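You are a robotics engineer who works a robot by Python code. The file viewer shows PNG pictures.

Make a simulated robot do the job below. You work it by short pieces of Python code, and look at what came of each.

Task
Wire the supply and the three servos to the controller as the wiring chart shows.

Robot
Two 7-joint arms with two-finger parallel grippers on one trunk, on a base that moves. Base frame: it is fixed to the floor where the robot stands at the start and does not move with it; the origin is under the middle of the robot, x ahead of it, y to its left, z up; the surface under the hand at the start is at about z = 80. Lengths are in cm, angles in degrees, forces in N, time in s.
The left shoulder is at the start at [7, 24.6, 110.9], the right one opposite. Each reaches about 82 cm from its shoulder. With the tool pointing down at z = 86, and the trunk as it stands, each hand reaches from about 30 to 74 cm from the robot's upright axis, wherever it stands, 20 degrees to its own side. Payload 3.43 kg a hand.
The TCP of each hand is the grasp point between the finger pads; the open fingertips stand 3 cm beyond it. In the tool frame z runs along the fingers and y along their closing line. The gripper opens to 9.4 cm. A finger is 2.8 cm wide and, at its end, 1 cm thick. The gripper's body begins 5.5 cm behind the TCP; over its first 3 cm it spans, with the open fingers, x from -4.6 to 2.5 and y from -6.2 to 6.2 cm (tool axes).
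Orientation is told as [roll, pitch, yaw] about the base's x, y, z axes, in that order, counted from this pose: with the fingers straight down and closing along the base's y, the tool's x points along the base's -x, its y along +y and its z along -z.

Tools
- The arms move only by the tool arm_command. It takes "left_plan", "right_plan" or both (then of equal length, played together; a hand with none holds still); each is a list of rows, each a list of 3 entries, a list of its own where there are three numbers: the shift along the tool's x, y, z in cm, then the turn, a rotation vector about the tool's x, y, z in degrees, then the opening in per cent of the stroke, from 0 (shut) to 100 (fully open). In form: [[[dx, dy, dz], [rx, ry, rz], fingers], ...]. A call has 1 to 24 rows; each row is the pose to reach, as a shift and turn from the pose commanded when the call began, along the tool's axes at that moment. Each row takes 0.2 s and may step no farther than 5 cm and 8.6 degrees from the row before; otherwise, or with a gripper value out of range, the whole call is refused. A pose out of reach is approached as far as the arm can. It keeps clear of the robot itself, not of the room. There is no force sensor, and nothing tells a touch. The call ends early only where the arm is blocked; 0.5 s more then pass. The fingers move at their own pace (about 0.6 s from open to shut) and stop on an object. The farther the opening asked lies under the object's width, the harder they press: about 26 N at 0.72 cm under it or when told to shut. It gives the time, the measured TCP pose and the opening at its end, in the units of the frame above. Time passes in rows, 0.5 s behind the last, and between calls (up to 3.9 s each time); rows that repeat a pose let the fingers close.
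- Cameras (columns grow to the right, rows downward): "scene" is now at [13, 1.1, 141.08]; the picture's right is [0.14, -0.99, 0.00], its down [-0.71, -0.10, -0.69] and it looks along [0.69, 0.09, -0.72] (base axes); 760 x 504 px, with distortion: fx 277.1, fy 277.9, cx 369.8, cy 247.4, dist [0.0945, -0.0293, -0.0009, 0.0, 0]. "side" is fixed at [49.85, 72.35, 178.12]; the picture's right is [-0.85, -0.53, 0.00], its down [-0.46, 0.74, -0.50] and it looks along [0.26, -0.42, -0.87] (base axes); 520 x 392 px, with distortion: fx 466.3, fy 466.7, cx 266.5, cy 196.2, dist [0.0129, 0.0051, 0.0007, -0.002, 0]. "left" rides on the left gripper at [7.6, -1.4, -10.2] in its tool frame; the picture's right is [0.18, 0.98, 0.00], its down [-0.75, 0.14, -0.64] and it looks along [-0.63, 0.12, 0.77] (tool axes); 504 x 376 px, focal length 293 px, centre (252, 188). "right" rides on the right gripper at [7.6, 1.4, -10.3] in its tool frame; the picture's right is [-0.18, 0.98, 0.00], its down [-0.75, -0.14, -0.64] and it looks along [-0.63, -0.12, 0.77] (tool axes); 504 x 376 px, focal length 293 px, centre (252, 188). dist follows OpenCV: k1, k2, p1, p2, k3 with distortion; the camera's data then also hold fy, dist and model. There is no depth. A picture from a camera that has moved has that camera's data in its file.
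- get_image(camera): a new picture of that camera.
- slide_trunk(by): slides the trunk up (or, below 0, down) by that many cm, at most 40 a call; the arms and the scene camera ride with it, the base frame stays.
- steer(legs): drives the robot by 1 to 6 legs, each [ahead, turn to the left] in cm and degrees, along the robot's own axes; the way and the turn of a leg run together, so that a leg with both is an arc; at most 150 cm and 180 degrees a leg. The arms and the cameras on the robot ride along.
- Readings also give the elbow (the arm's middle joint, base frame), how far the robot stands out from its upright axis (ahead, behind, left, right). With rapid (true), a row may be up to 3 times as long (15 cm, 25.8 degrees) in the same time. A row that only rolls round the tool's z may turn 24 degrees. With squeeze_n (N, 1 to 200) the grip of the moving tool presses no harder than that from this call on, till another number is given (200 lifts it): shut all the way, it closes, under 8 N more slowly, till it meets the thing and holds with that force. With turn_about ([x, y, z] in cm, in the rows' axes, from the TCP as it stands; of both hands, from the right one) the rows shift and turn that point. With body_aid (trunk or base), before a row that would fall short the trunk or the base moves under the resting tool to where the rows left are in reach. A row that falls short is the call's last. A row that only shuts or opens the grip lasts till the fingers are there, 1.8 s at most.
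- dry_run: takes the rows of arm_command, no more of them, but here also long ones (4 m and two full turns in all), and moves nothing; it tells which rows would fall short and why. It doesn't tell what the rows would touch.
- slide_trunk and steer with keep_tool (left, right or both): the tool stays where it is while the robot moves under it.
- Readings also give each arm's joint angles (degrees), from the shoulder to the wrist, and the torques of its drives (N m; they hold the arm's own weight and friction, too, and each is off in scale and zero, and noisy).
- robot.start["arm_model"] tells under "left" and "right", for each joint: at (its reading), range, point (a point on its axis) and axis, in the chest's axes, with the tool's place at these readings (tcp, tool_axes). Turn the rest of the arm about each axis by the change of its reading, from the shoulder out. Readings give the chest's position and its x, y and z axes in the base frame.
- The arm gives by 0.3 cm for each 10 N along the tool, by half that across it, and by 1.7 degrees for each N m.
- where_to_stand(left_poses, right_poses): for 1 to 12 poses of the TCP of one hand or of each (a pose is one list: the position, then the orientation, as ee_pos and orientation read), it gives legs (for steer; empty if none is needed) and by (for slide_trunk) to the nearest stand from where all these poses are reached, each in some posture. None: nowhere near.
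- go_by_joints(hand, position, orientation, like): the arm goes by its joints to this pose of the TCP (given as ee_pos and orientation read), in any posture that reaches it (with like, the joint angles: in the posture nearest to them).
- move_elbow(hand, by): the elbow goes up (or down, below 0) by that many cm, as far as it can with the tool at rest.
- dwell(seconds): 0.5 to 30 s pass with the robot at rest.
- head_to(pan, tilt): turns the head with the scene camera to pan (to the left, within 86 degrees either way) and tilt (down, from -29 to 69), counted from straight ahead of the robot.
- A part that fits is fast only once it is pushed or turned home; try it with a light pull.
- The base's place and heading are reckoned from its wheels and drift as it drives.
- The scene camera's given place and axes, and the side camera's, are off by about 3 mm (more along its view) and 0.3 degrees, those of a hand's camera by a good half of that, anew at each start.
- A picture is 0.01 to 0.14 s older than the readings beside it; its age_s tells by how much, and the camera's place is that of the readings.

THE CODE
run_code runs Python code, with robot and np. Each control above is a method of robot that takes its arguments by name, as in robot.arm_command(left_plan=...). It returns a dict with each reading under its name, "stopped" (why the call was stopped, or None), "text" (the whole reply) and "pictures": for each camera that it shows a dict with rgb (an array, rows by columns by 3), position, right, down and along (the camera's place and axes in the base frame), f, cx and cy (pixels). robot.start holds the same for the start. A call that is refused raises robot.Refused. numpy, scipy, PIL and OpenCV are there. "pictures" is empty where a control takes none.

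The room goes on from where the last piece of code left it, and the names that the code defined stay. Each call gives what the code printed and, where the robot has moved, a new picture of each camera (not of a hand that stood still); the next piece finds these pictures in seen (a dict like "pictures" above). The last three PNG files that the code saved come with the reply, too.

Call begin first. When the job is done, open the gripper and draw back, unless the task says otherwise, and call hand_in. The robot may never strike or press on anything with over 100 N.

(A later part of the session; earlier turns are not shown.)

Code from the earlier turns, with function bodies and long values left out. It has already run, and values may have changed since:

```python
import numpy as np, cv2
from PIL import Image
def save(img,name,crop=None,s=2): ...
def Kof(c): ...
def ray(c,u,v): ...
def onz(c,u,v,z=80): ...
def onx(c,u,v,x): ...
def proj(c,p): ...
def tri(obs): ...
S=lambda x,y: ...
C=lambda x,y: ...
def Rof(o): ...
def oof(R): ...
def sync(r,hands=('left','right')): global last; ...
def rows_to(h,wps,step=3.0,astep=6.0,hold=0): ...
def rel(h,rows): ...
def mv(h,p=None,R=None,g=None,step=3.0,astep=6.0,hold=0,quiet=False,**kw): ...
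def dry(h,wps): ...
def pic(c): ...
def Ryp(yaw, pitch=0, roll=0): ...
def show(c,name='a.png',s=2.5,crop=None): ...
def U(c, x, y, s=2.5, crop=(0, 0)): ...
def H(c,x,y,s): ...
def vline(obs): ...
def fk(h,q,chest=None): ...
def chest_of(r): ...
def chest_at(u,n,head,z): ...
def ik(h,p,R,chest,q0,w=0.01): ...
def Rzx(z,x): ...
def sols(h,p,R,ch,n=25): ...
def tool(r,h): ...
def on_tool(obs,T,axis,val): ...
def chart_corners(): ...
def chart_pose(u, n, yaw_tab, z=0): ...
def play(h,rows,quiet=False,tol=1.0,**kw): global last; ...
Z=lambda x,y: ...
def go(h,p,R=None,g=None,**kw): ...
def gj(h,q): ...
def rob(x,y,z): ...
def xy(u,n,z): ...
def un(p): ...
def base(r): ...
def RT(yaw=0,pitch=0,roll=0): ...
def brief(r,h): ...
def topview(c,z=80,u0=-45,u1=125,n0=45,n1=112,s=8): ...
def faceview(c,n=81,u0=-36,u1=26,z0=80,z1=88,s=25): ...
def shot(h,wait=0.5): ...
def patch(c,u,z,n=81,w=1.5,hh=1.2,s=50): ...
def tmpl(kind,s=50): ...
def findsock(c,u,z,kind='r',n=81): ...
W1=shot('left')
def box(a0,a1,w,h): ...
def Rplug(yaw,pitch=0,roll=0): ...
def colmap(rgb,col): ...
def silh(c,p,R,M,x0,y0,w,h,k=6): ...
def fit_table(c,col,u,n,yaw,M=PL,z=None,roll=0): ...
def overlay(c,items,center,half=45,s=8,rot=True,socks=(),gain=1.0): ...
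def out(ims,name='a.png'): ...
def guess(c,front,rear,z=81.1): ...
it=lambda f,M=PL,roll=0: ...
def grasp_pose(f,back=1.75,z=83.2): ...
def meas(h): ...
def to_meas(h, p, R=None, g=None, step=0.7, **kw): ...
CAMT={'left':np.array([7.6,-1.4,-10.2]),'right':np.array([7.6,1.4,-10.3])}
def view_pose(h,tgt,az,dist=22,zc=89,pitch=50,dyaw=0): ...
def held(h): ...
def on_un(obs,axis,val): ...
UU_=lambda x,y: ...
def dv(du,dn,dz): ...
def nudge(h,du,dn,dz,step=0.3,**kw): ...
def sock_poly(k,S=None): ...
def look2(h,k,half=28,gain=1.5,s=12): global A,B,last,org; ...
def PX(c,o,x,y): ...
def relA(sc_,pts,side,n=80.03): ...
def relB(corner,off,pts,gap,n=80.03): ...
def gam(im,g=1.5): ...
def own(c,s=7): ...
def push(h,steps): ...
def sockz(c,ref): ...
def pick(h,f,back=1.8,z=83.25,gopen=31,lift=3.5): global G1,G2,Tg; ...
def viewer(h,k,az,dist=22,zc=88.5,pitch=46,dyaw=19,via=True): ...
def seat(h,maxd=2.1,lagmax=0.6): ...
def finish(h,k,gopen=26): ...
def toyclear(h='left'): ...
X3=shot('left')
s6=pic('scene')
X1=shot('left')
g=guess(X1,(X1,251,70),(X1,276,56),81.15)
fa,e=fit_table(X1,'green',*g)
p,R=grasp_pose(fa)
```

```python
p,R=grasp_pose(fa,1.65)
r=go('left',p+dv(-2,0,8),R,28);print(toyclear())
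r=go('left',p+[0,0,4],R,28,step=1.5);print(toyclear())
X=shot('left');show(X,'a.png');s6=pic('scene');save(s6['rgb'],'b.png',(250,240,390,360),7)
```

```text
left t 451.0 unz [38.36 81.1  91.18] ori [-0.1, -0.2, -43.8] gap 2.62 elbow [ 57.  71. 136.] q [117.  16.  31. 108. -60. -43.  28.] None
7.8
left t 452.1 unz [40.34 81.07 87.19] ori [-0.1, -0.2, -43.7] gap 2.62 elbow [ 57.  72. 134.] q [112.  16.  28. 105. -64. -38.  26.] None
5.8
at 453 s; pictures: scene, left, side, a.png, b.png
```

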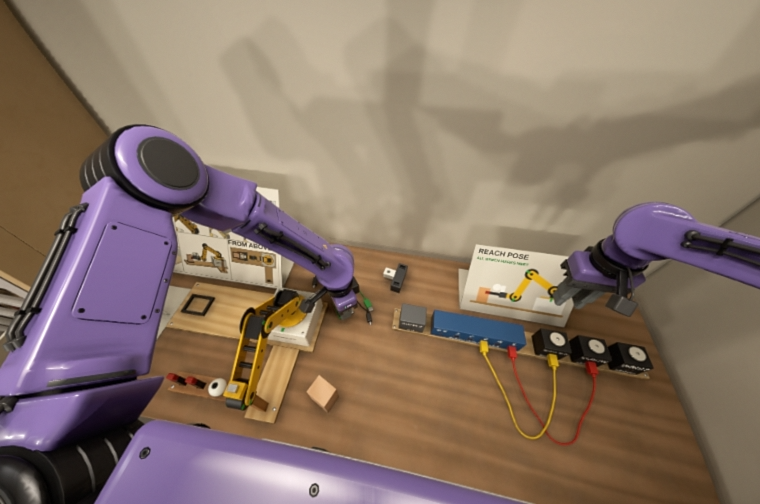

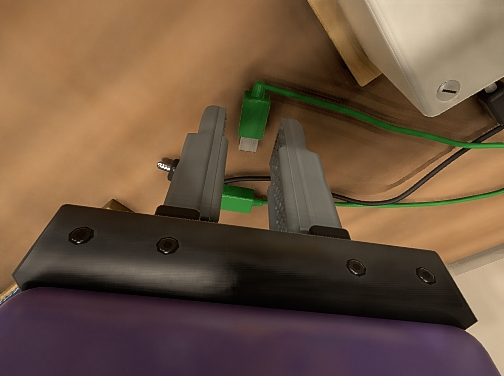

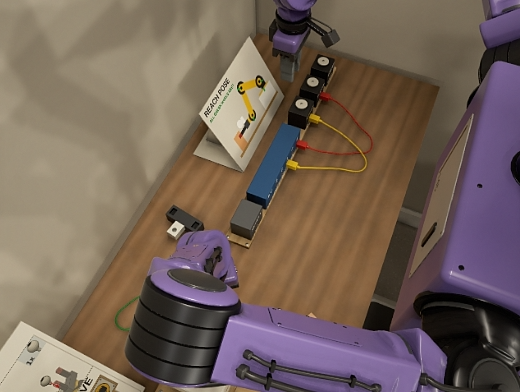

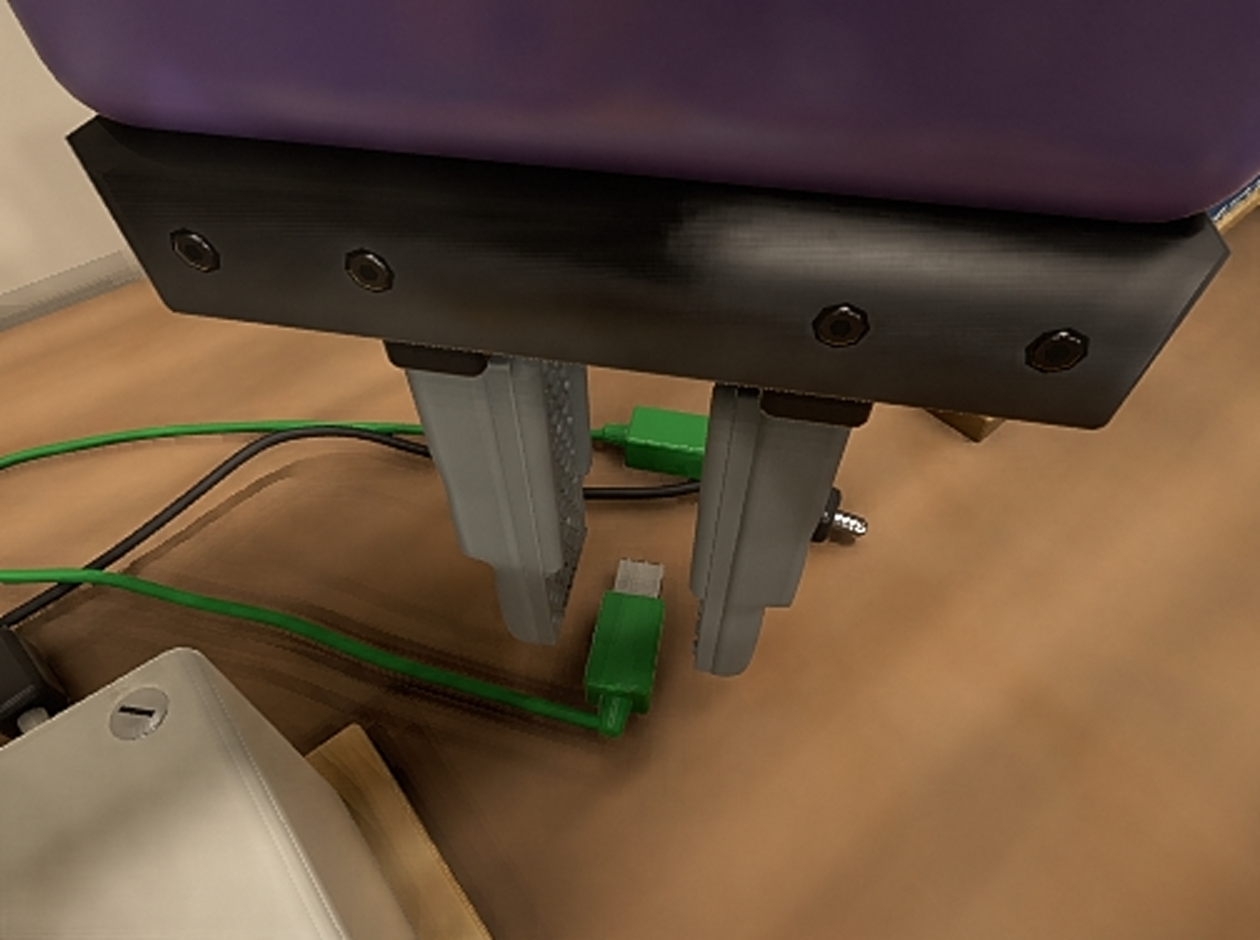

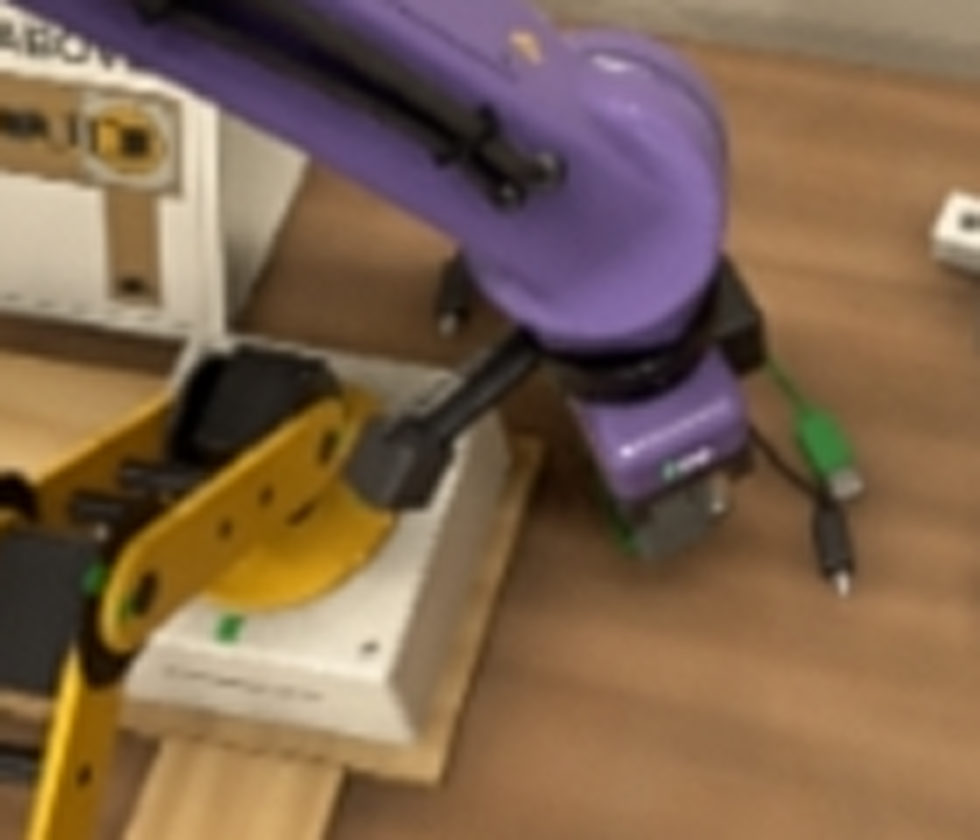

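```python
g=guess(X,U(X,634,597),U(X,616,680),81.15);print(g)
fa=np.array([g[0],g[1],80.58,g[2]])
pick('left',fa,back=1.2,gopen=28,lift=2.5);print(toyclear())
r=go('left',xy(35,78,92),RT(-60,0),step=1.5);print(toyclear())
r=go('left',xy(31,68,92),RT(-80,0),step=1.5);print(toyclear())
s6=pic('scene');save(s6['rgb'],'b.png',(280,230,480,430),5)
print(dry('left',[(xy(28,63,83.3),RT(-90,0),None)])['text'])
```

```text
(np.float64(39.250356599320185), np.float64(82.30739559446195), np.float64(-51.4684746305081))
left t 453.5 unz [40.1  81.09 85.86] ori [0.0, -0.2, -44.2] gap 2.62 elbow [ 56.  72. 133.] q [110.  14.  27. 103. -65. -36.  26.] None
left t 454.6 unz [40.34 81.69 83.89] ori [-0.1, -0.2, -44.2] gap 2.62 elbow [ 56.  72. 131.] q [106.  14.  27. 100. -66. -36.  26.] None
left t 455.6 unz [40.07 81.53 83.2 ] ori [-0.1, -0.2, -44.2] gap 2.62 elbow [ 56.  73. 131.] q [105.  13.  27.  99. -67. -35.  26.] None
left t 456.7 unz [40.03 81.55 83.15] ori [0.2, 0.3, -44.1] gap 1.49 elbow [ 55.  73. 131.] q [105.  13.  27.  99. -67. -36.  26.] None
left t 457.8 unz [40.03 81.47 85.75] ori [0.2, 0.3, -44.1] gap 1.49 elbow [ 56.  72. 133.] q [109.  14.  28. 102. -64. -37.  26.] None
plug in tool [-1.09  0.1   2.56]
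6.2
left t 460.2 unz [35.02 77.55 92.09] ori [0.4, 0.0, -52.5] gap 1.49 elbow [ 54.  71. 138.] q [119.  10.  33. 113. -63. -41.  30.] None
11.1
left t 462.2 unz [30.89 67.55 91.87] ori [0.4, 0.1, -72.6] gap 1.49 elbow [ 49.  70. 139.] q [122.   1.  38. 126. -77. -38.  38.] None
15.1
every row is in reach
at 462 s; pictures: scene, left, side, b.png
```

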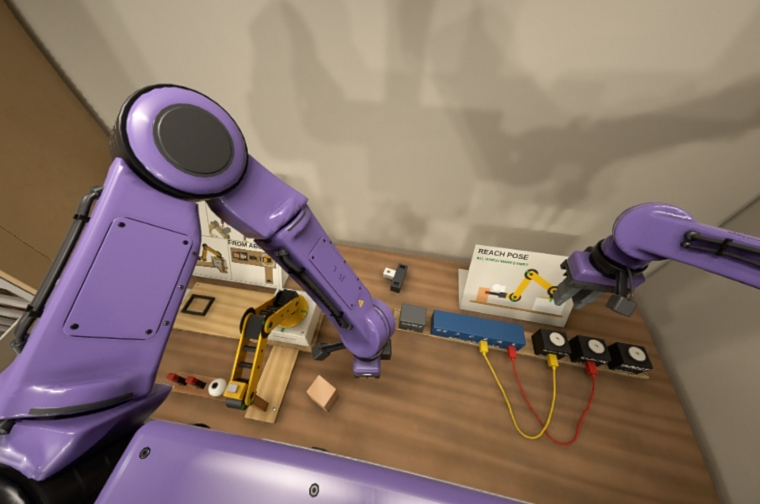

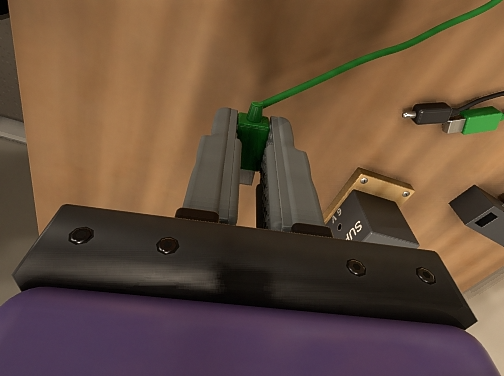

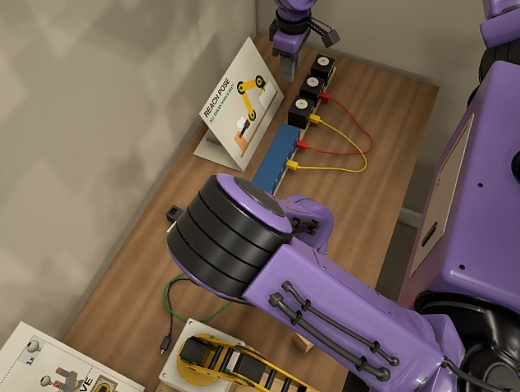

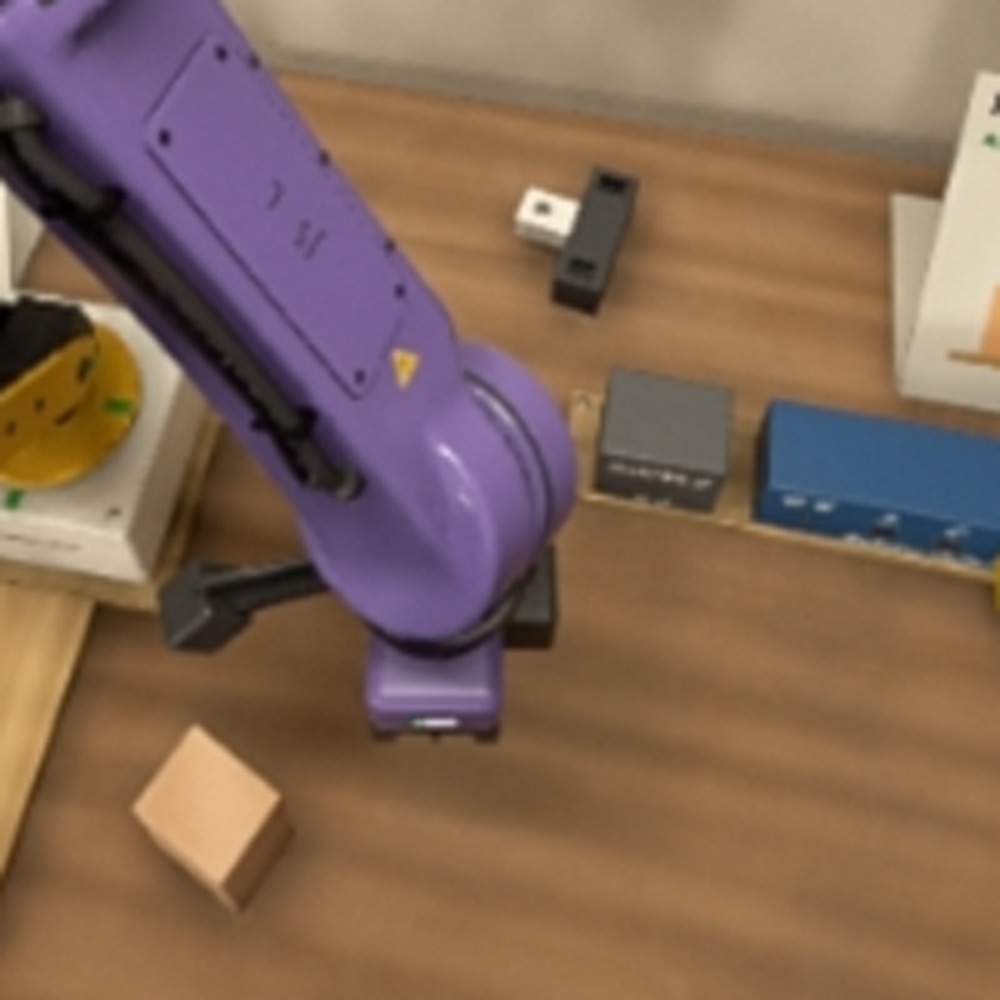

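```python
r=go('left',xy(28.5,63,86),RT(-115,0),step=1.5)
r=to_meas('left',xy(28.3,62.7,83.22),None,step=0.7)
r=mv('left',None,None,32,hold=3)
r=nudge('left',0,1,7,step=1.5)
r=go('left',xy(34,82,94),RT(-150,0),100);print(toyclear())
r=go('left',xy(35.5,86,91),RT(-150,0),100);print(toyclear())
X1=shot('left');show(X1,'a.png',3)
```

```text
left t 463.8 unz [28.48 62.49 85.93] ori [0.2, 0.1, -107.7] gap 1.49 elbow [ 43.  72. 134.] q [111. -11.  37. 123. -95. -37.  25.] None
left t 465.0 unz [28.4  62.97 83.34] ori [0.2, 0.0, -107.5] gap 1.49 elbow [ 44.  72. 130.] q [104.  -9.  36. 119. -98. -40.  26.] None
left t 466.2 unz [28.36 62.96 83.33] ori [0.2, 0.0, -107.5] gap 2.99 elbow [ 44.  72. 130.] q [104.  -9.  36. 119. -98. -40.  26.] None
left t 467.8 unz [28.29 63.74 90.21] ori [0.2, 0.0, -107.5] gap 2.99 elbow [ 47.  71. 136.] q [116.  -4.  42. 126. -85. -42.  17.] None
left t 469.7 unz [34.04 81.77 93.8 ] ori [0.0, -0.1, -142.6] gap 9.36 elbow [ 58.  71. 134.] q [111.  19.  45. 105. -61. -58. -62.] None
12.5
left t 470.7 unz [35.42 85.5  90.77] ori [0.0, -0.1, -142.5] gap 9.36 elbow [ 57.  72. 131.] q [104.  19.  45.  95. -60. -58. -70.] None
11.7
at 471 s; pictures: scene, left, side, a.png
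```

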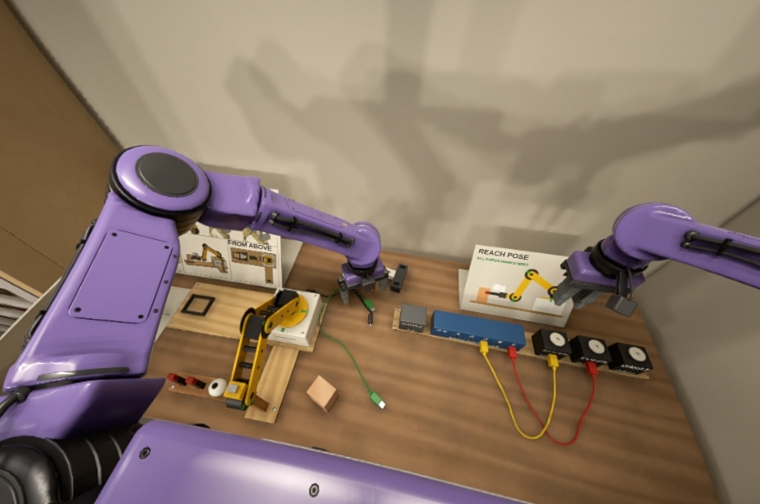

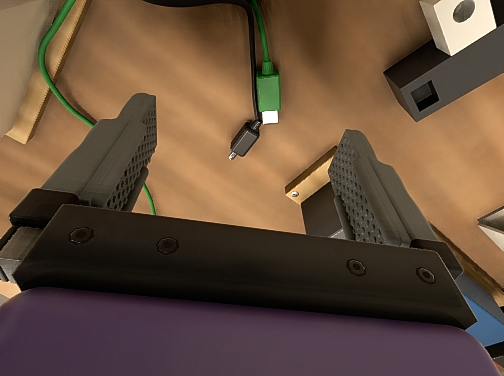

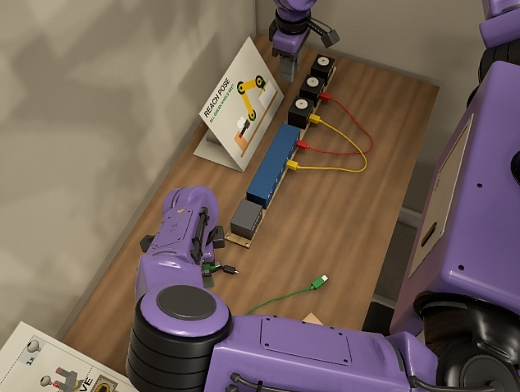

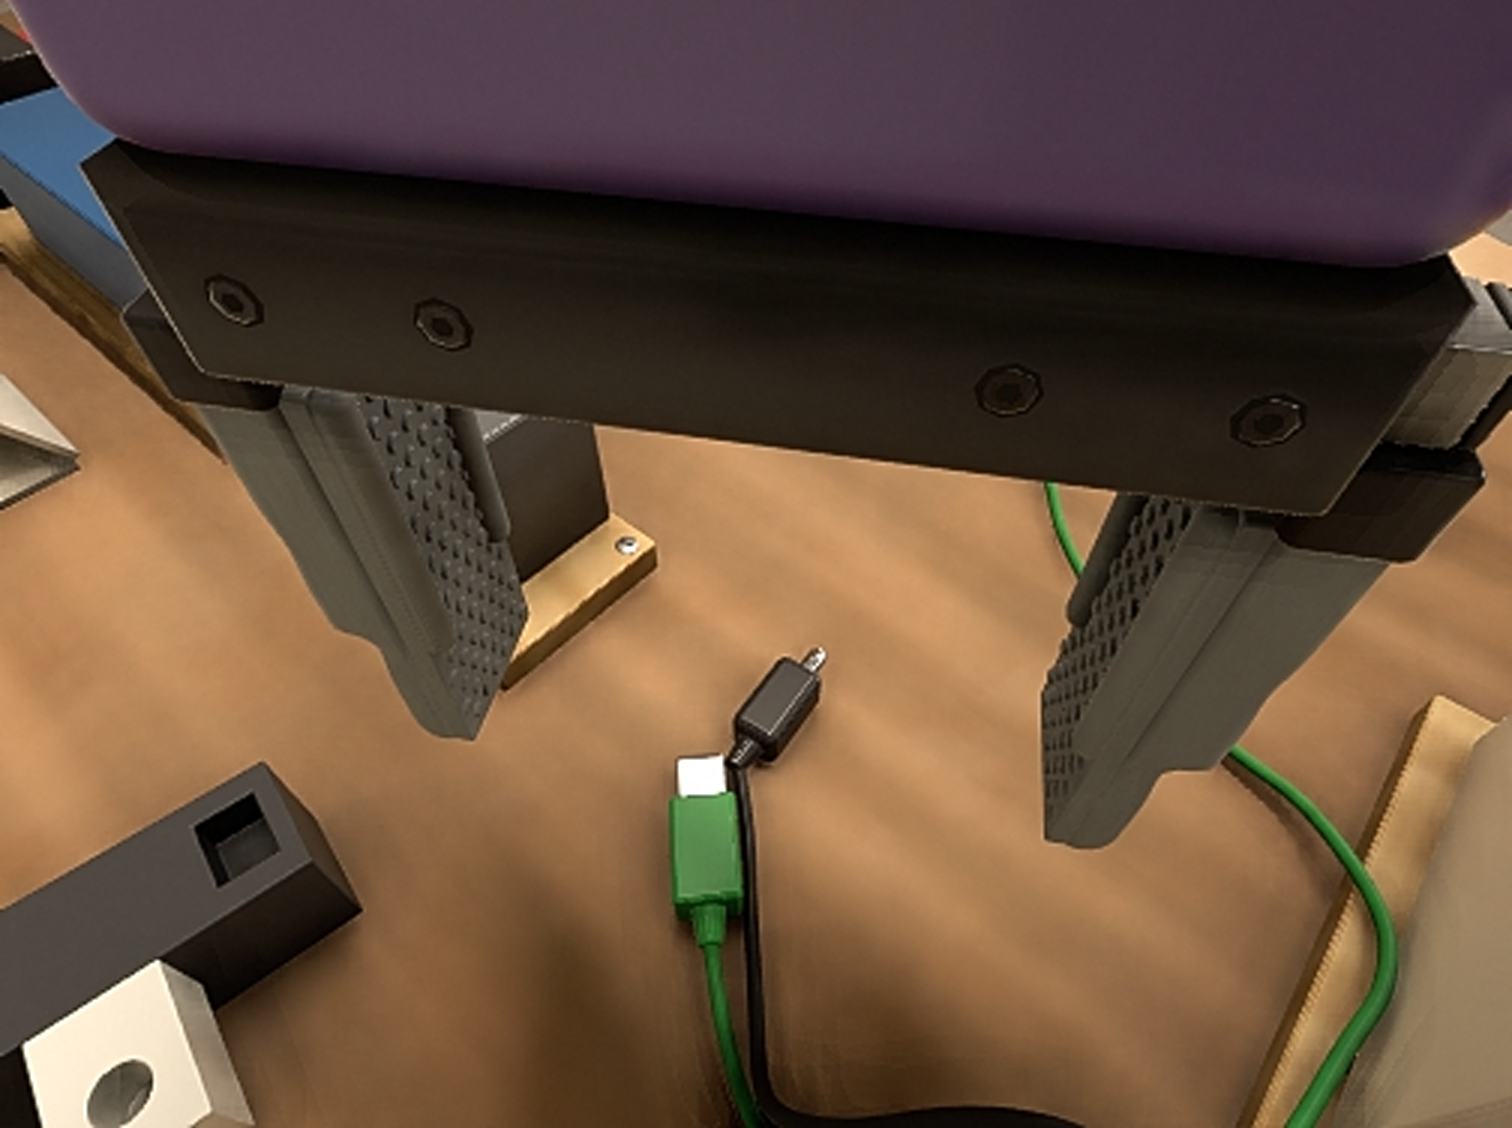

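```python
r=go('left',xy(36,86,97),RT(-150,0),100)
r=go('left',xy(38,86,98),RT(-60,0),100,astep=8)
r=go('left',xy(42,88,98),RT(0,0),100,astep=8);print(toyclear())
X1=shot('left');show(X1,'a.png',3)
```

```text
left t 472.2 unz [35.84 85.53 96.82] ori [0.0, 0.1, -142.5] gap 9.36 elbow [ 60.  70. 134.] q [113.  23.  47. 100. -54. -64. -69.] None
left t 475.1 unz [37.97 85.6  98.13] ori [0.3, -0.1, -52.6] gap 9.36 elbow [ 55.  69. 141.] q [126.  13.  30. 102. -38. -49.   5.] None
left t 477.1 unz [42.05 87.67 98.1 ] ori [0.0, -0.2, 7.5] gap 9.36 elbow [ 53.  68. 142.] q [130.   6.  18. 100. -20. -43.  44.] None
8.7
at 478 s; pictures: scene, left, side, a.png
```

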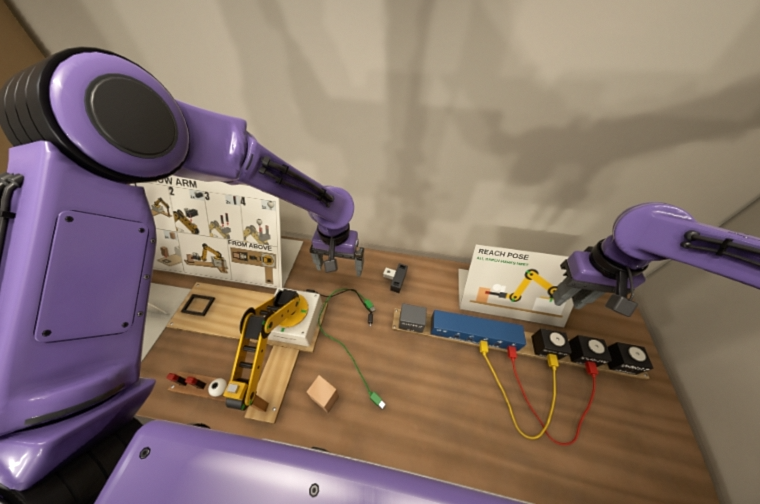

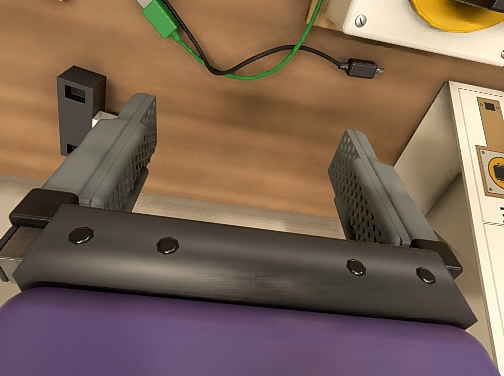

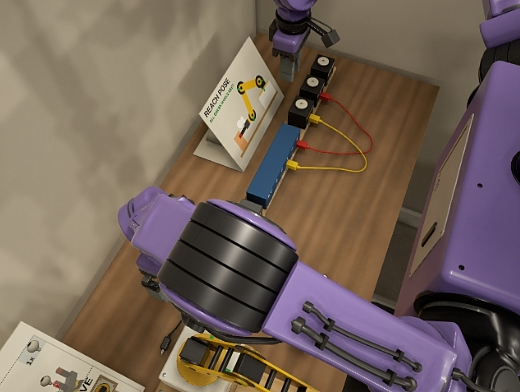

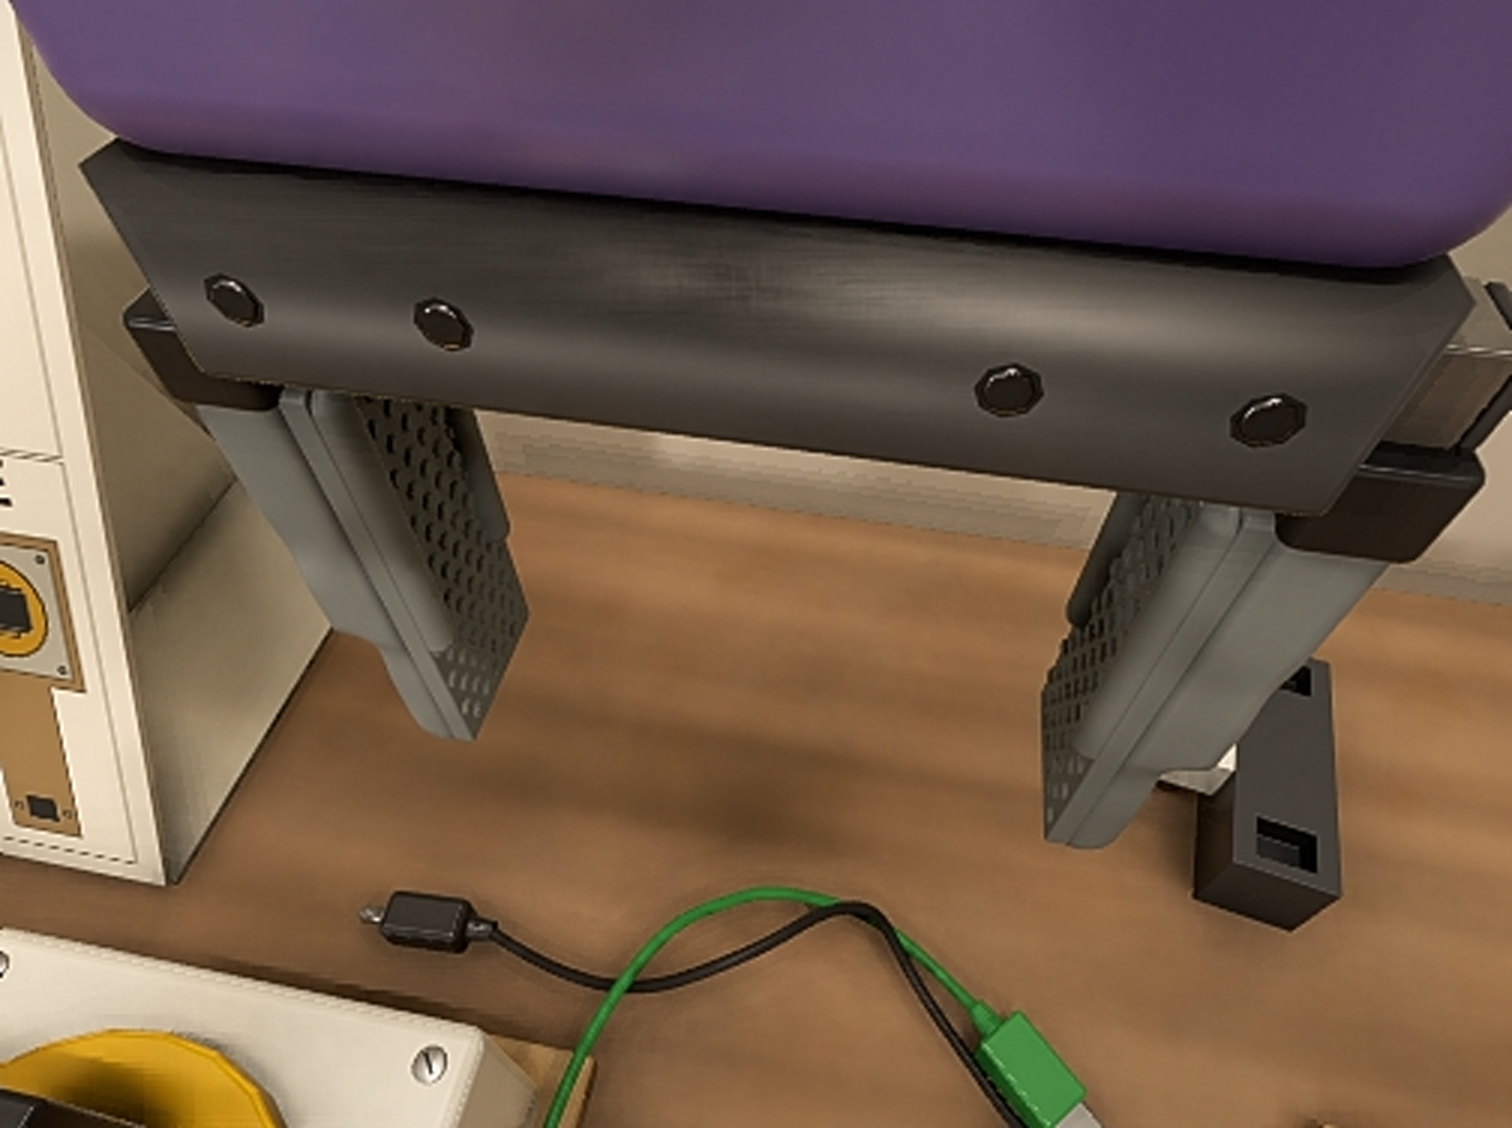

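```python
r=go('left',xy(36,85,97),RT(-90,0),40,astep=8)
r=go('left',xy(33.5,83,90),RT(-180,0),40,astep=8);print(toyclear())
X1=shot('left');show(X1,'a.png',5,(160,190,340,360))
Image.fromarray(topview(pic('scene'),u0=20,u1=55,n0=55,n1=100,s=20)).save('b.png')
```

```text
left t 480.5 unz [36.03 84.66 96.91] ori [0.3, 0.1, -82.7] gap 3.76 elbow [ 56.  70. 139.] q [121.  15.  36. 102. -46. -52. -17.] None
left t 483.4 unz [33.51 82.58 89.93] ori [-0.1, 0.2, -172.5] gap 3.76 elbow [ 58.  72. 130.] q [103.  19.  47.  99. -67. -59. -91.] None
11.8
at 484 s; pictures: scene, left, side, a.png, b.png
```

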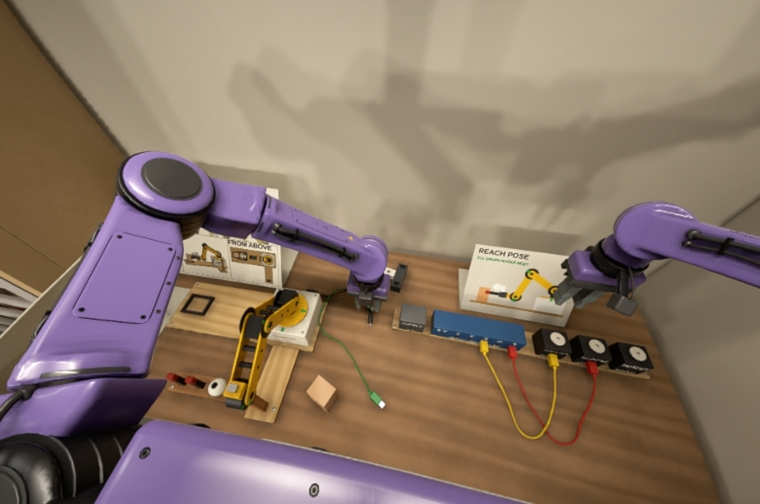

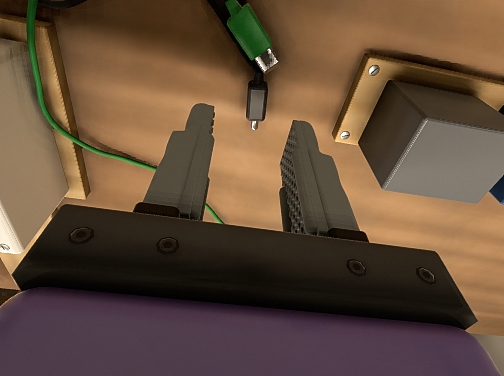

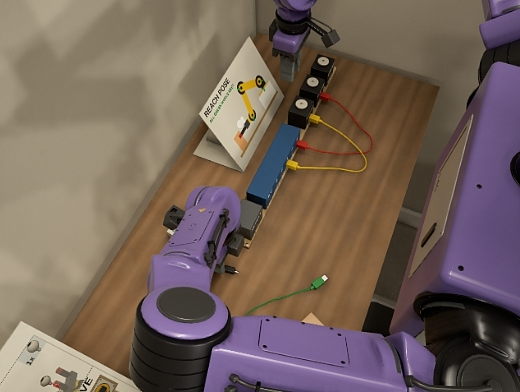

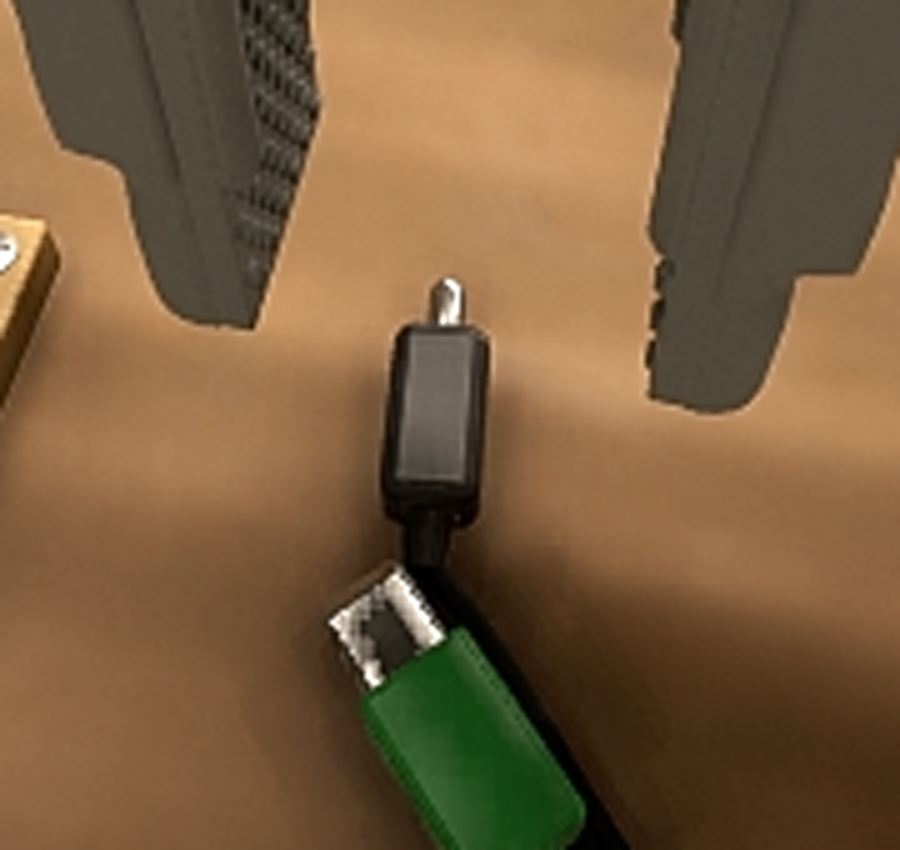

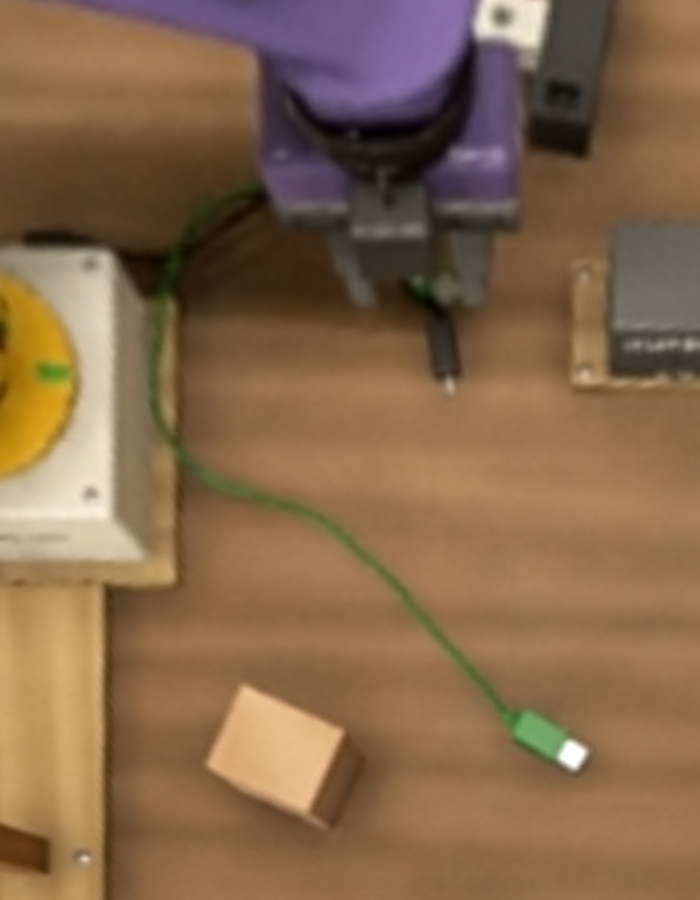

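```python
cr=(160,190)
g=guess(X1,U(X1,443,329,5,cr),U(X1,432,487,5,cr),81.25);print(g)
fa=np.array([g[0],g[1],80.65,g[2] if g[2]<0 else g[2]-360])
pick('left',fa,back=1.0,gopen=26,lift=1.5)
r=go('left',xy(34.5,79,85.5),RT(-170,0),step=1)
r=go('left',xy(33,75.3,84.5),RT(-145,0),step=1)
r=to_meas('left',xy(33,75.0,83.22),None,step=0.7)
r=mv('left',None,None,30,hold=3)
r=nudge('left',0,1,7,step=1.5)
r=go('left',xy(37,88,93),RT(-145,0),100);print(toyclear())
X1=shot('left');show(X1,'a.png',3)
```

```text
(np.float64(33.008613466020414), np.float64(80.8737284957235), np.float64(-172.57927400265555))
left t 484.9 unz [33.08 81.49 85.7 ] ori [-0.1, 0.0, -165.5] gap 2.49 elbow [ 56.  73. 128.] q [ 98.  16.  45.  97. -71. -55. -83.] None
left t 486.0 unz [33.24 81.9  84.02] ori [-0.1, 0.0, -165.0] gap 2.49 elbow [ 56.  73. 126.] q [ 96.  14.  44.  94. -72. -53. -84.] None
left t 486.7 unz [32.97 81.78 83.35] ori [-0.2, -0.1, -165.1] gap 2.49 elbow [ 55.  73. 126.] q [ 95.  14.  44.  93. -72. -53. -83.] None
left t 487.8 unz [32.98 81.77 83.34] ori [0.3, 0.6, -165.0] gap 1.3 elbow [ 55.  72. 126.] q [ 95.  14.  44.  94. -73. -52. -83.] None
left t 488.7 unz [33.13 81.89 84.81] ori [0.3, 0.6, -165.0] gap 1.3 elbow [ 56.  73. 127.] q [ 98.  15.  44.  96. -72. -53. -83.] None
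plug in tool [-0.91 -0.16  2.68]
left t 490.5 unz [34.45 78.55 85.71] ori [-0.1, 0.4, -163.0] gap 1.3 elbow [ 58.  72. 128.] q [101.  18.  42. 104. -77. -52. -74.] None
left t 492.1 unz [32.96 74.68 84.54] ori [0.2, 0.5, -137.8] gap 1.3 elbow [ 54.  73. 129.] q [102.  12.  38. 109. -82. -46. -40.] None
left t 492.9 unz [32.99 75.06 83.28] ori [0.2, 0.5, -137.9] gap 1.3 elbow [ 54.  73. 128.] q [100.  12.  39. 107. -83. -47. -41.] None
left t 494.0 unz [33.04 75.17 83.13] ori [0.2, 0.5, -137.9] gap 2.78 elbow [ 55.  73. 128.] q [100.  12.  38. 107. -83. -47. -40.] None
left t 495.5 unz [32.99 76.13 90.16] ori [0.2, 0.5, -137.8] gap 2.78 elbow [ 56.  72. 133.] q [110.  16.  42. 113. -73. -52. -44.] None
left t 496.9 unz [37.14 87.54 93.05] ori [0.0, 0.1, -137.6] gap 9.38 elbow [ 59.  71. 131.] q [107.  22.  46.  94. -56. -62. -69.] None
11.1
at 497 s; pictures: scene, left, side, a.png
```

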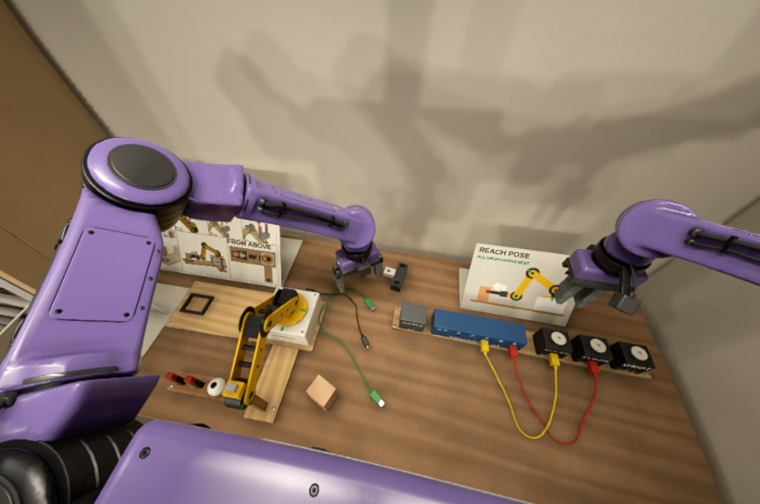

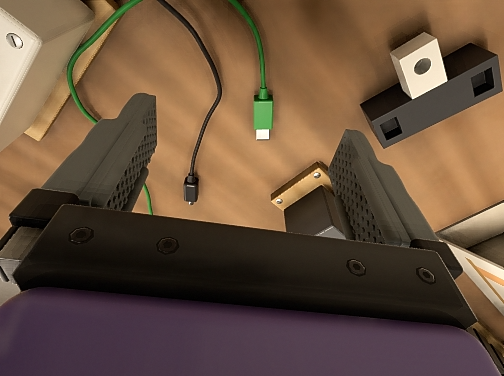

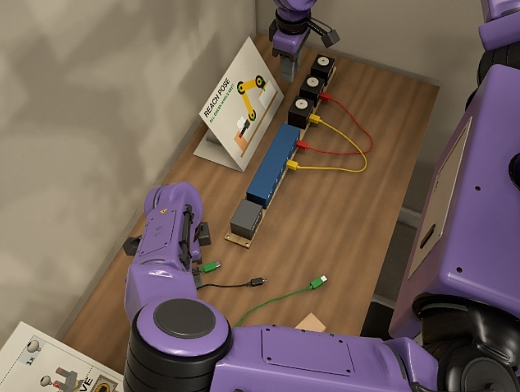

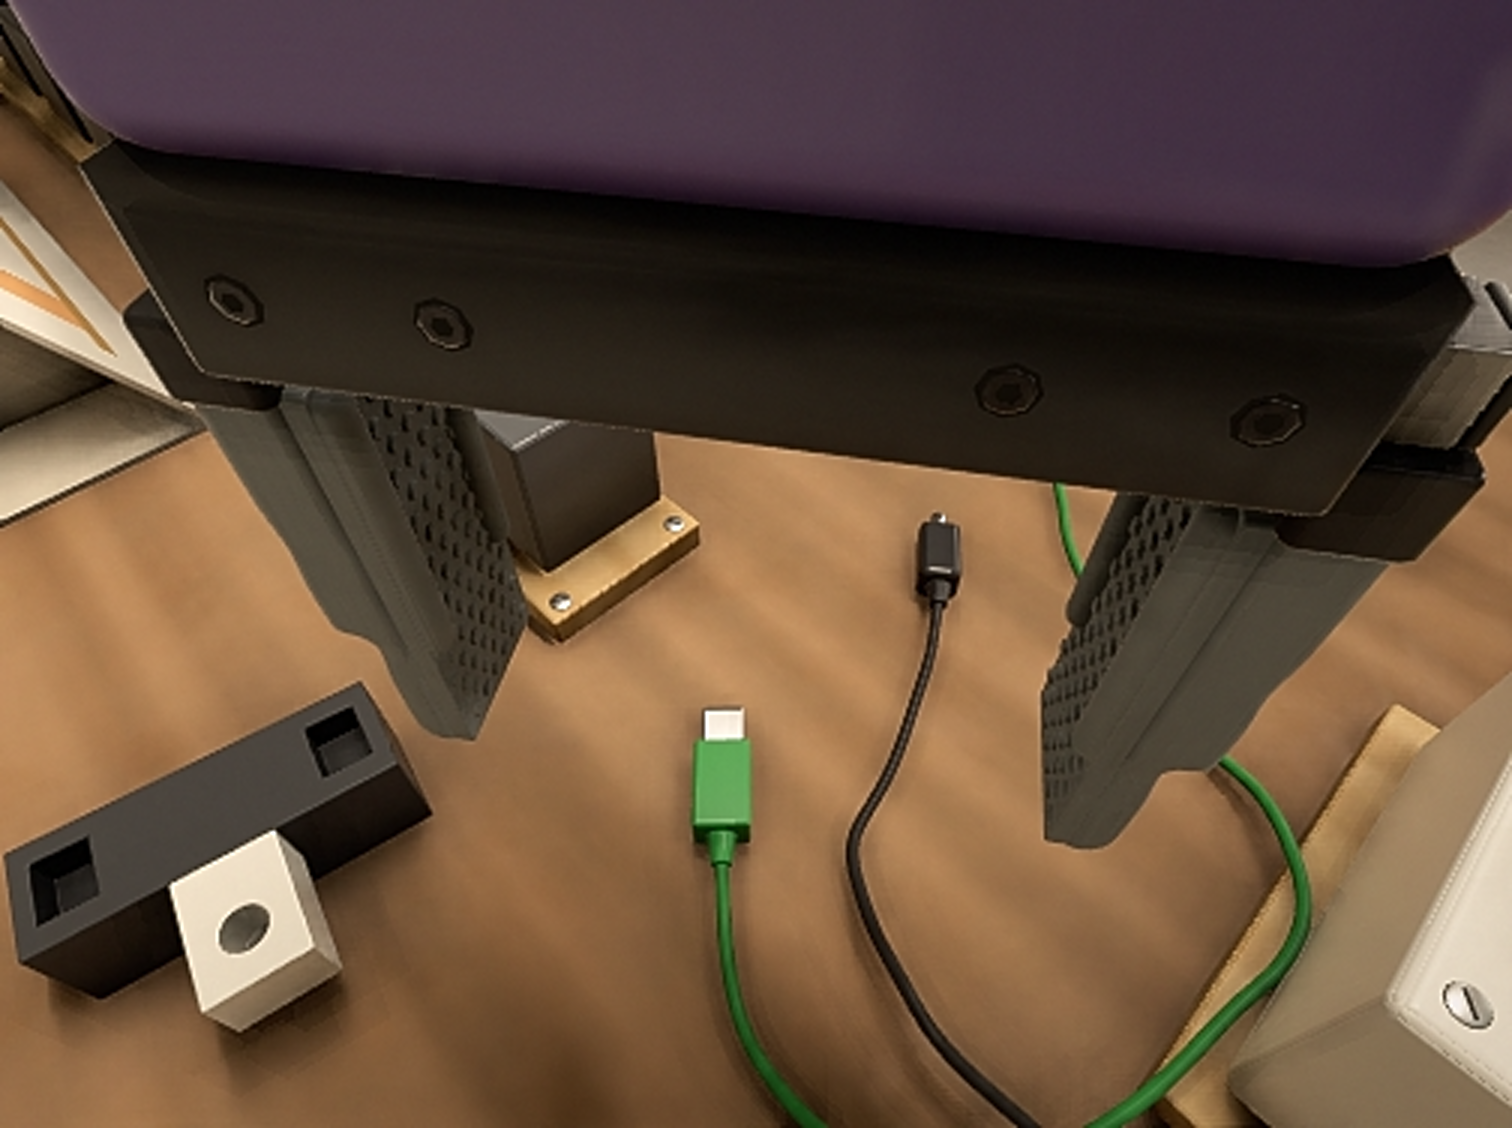

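```python
g=guess(X1,U(X1,722,742,3),U(X1,721,828,3),81.15);print(g)
fa=np.array([g[0],g[1],80.58,g[2]])
pick('left',fa,back=1.6,gopen=30,lift=6)
r=go('left',xy(34,82,103),RT(-130,0),step=2)
r=go('left',xy(24,72,103),RT(-100,0),step=2)
r=go('left',xy(6,66,98),RT(-80,0),step=2);print(toyclear())
s6=pic('scene');Image.fromarray(topview(s6,u0=-10,u1=55,n0=52,n1=100,s=16)).save('b.png')
```

```text
(np.float64(33.39824298107095), np.float64(85.20873174392736), np.float64(-133.68427653846874))
left t 499.0 unz [34.47 85.9  85.9 ] ori [0.3, 0.3, -126.4] gap 2.79 elbow [ 55.  73. 128.] q [ 99.  14.  42.  88. -62. -53. -55.] None
left t 500.0 unz [34.46 86.32 83.79] ori [0.0, -0.1, -126.4] gap 2.79 elbow [ 55.  73. 126.] q [ 96.  12.  42.  84. -62. -52. -57.] None
left t 500.7 unz [34.83 86.34 83.39] ori [0.0, -0.1, -126.4] gap 2.79 elbow [ 55.  73. 126.] q [ 95.  13.  42.  84. -63. -52. -57.] None
left t 501.9 unz [34.8  86.32 83.34] ori [0.0, -0.1, -126.5] gap 1.52 elbow [ 55.  73. 126.] q [ 95.  13.  42.  84. -63. -52. -57.] None
left t 503.9 unz [34.88 86.26 89.24] ori [0.0, -0.1, -126.4] gap 1.52 elbow [ 56.  72. 130.] q [103.  16.  44.  91. -59. -57. -55.] None
plug in tool [-1.78  0.17  2.76]
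left t 506.4 unz [ 33.96  81.6  103.06] ori [0.4, 0.0, -122.8] gap 1.52 elbow [ 60.  68. 139.] q [124.  23.  48. 110. -48. -66. -44.] None
left t 508.6 unz [ 23.89  71.63 102.98] ori [0.4, 0.0, -92.7] gap 1.52 elbow [ 49.  66. 144.] q [134.   2.  52. 117. -40. -53.  -2.] None
left t 512.3 unz [ 6.02 65.45 98.02] ori [0.0, -0.1, -72.6] gap 1.51 elbow [ 39.  71. 123.] q [ 85. -18.  79.  86. -65. -96.  54.] None
15.3
at 512 s; pictures: scene, left, side, b.png
```

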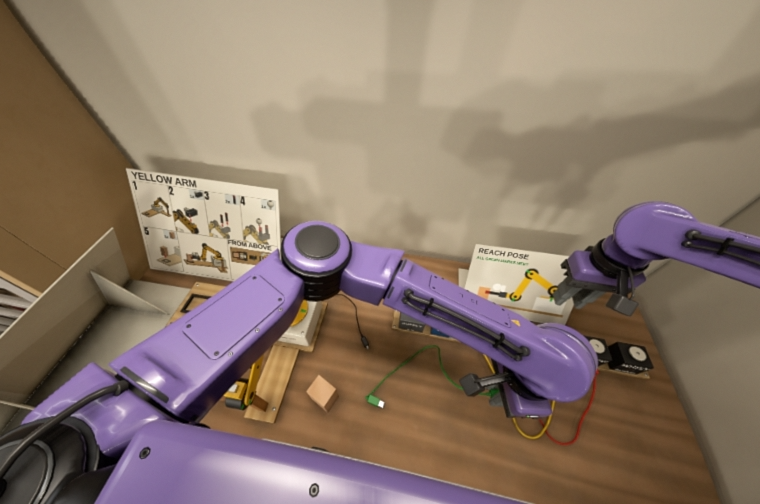

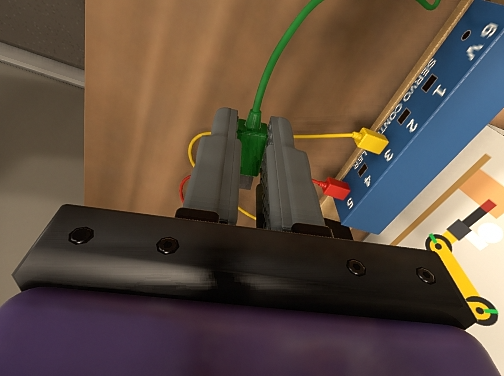

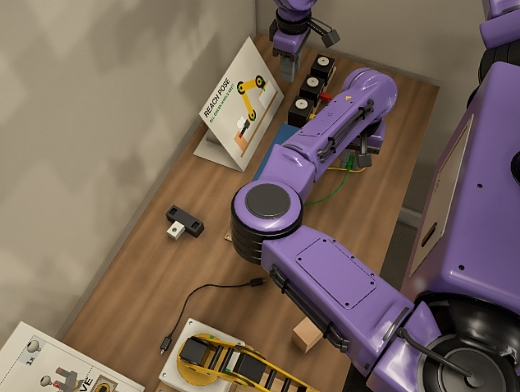

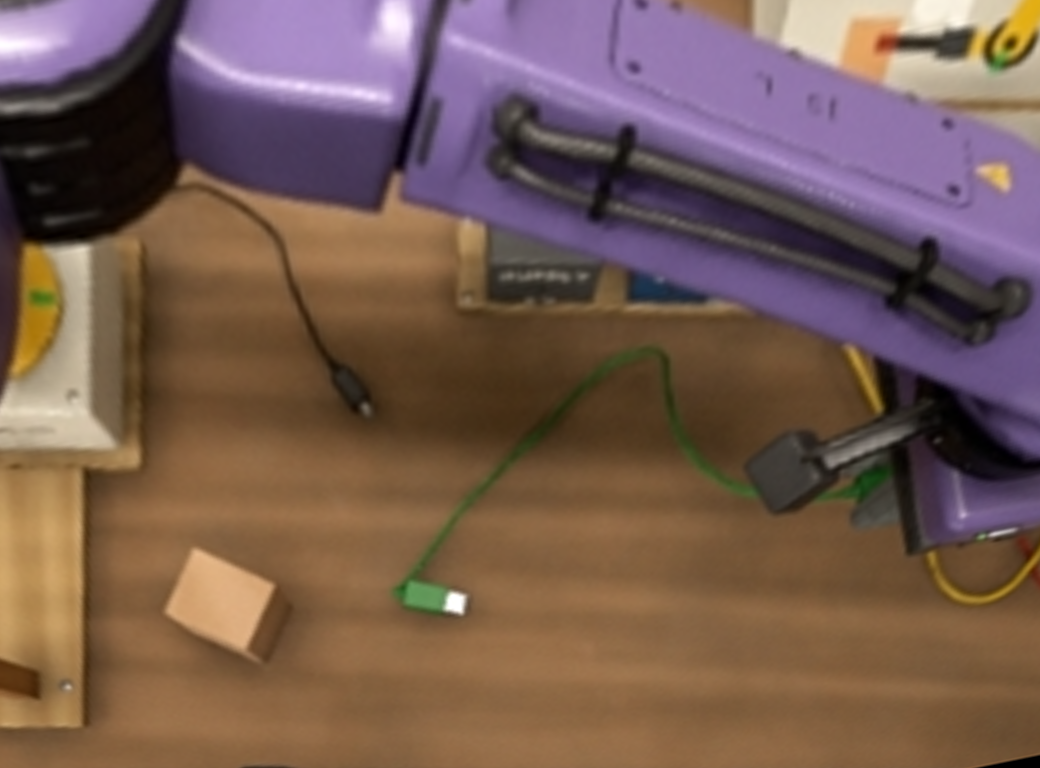

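```python
r=go('left',xy(9,65,87),RT(-70,0),step=1.5)
r=to_meas('left',xy(9,65,83.4),RT(-70,0),step=0.7)
r=mv('left',None,None,34,hold=3)
r=nudge('left',1,1,8,step=1.5)
r=go('left',xy(30,78,106),RT(-30,10),0);print(toyclear())
r=go('right',xy(0,72,98),RT(-30,0),38)
r=go('right',xy(9.5,65,90),RT(-70,0),38)
X1=shot('right');show(X1,'a.png',5,(160,190,340,360))
r=robot.head_to(pan=-8,tilt=55)
```

```text
left t 514.3 unz [ 8.87 64.8  86.87] ori [0.3, 0.2, -62.7] gap 1.51 elbow [ 40.  70. 117.] q [ 75. -16.  68.  85. -79. -85.  60.] None
left t 515.7 unz [ 9.02 64.79 83.45] ori [0.1, -0.3, -62.7] gap 1.51 elbow [ 40.  69. 115.] q [ 71. -16.  65.  81. -83. -81.  57.] None
left t 516.8 unz [ 9.13 64.85 83.36] ori [0.1, -0.3, -62.7] gap 3.21 elbow [ 40.  69. 115.] q [ 71. -16.  65.  82. -83. -81.  57.] None
left t 518.6 unz [10.14 65.77 91.65] ori [0.2, -0.4, -62.7] gap 3.2 elbow [ 42.  72. 121.] q [ 81. -11.  72.  92. -74. -88.  62.] None
left t 521.2 unz [ 29.96  77.61 106.01] ori [-0.2, -10.4, -22.7] gap 0.04 elbow [ 64.  69. 130.] q [104.  34.  77. 122. -66. -88.  83.] None
17.4
right t 523.0 unz [-0.1  71.56 98.02] ori [0.1, 0.0, -22.7] gap 3.56 elbow [-23.  56. 136.] q [142.  58.  16. 138. -74. -64. 111.] None
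right t 527.7 unz [ 9.39 64.76 90.18] ori [0.0, 0.1, -62.7] gap 3.56 elbow [  7.  67. 143.] q [133.  -9.  16. 140.  35.  11.  48.] None
at 529 s; pictures: scene, right, left, side, a.png
```

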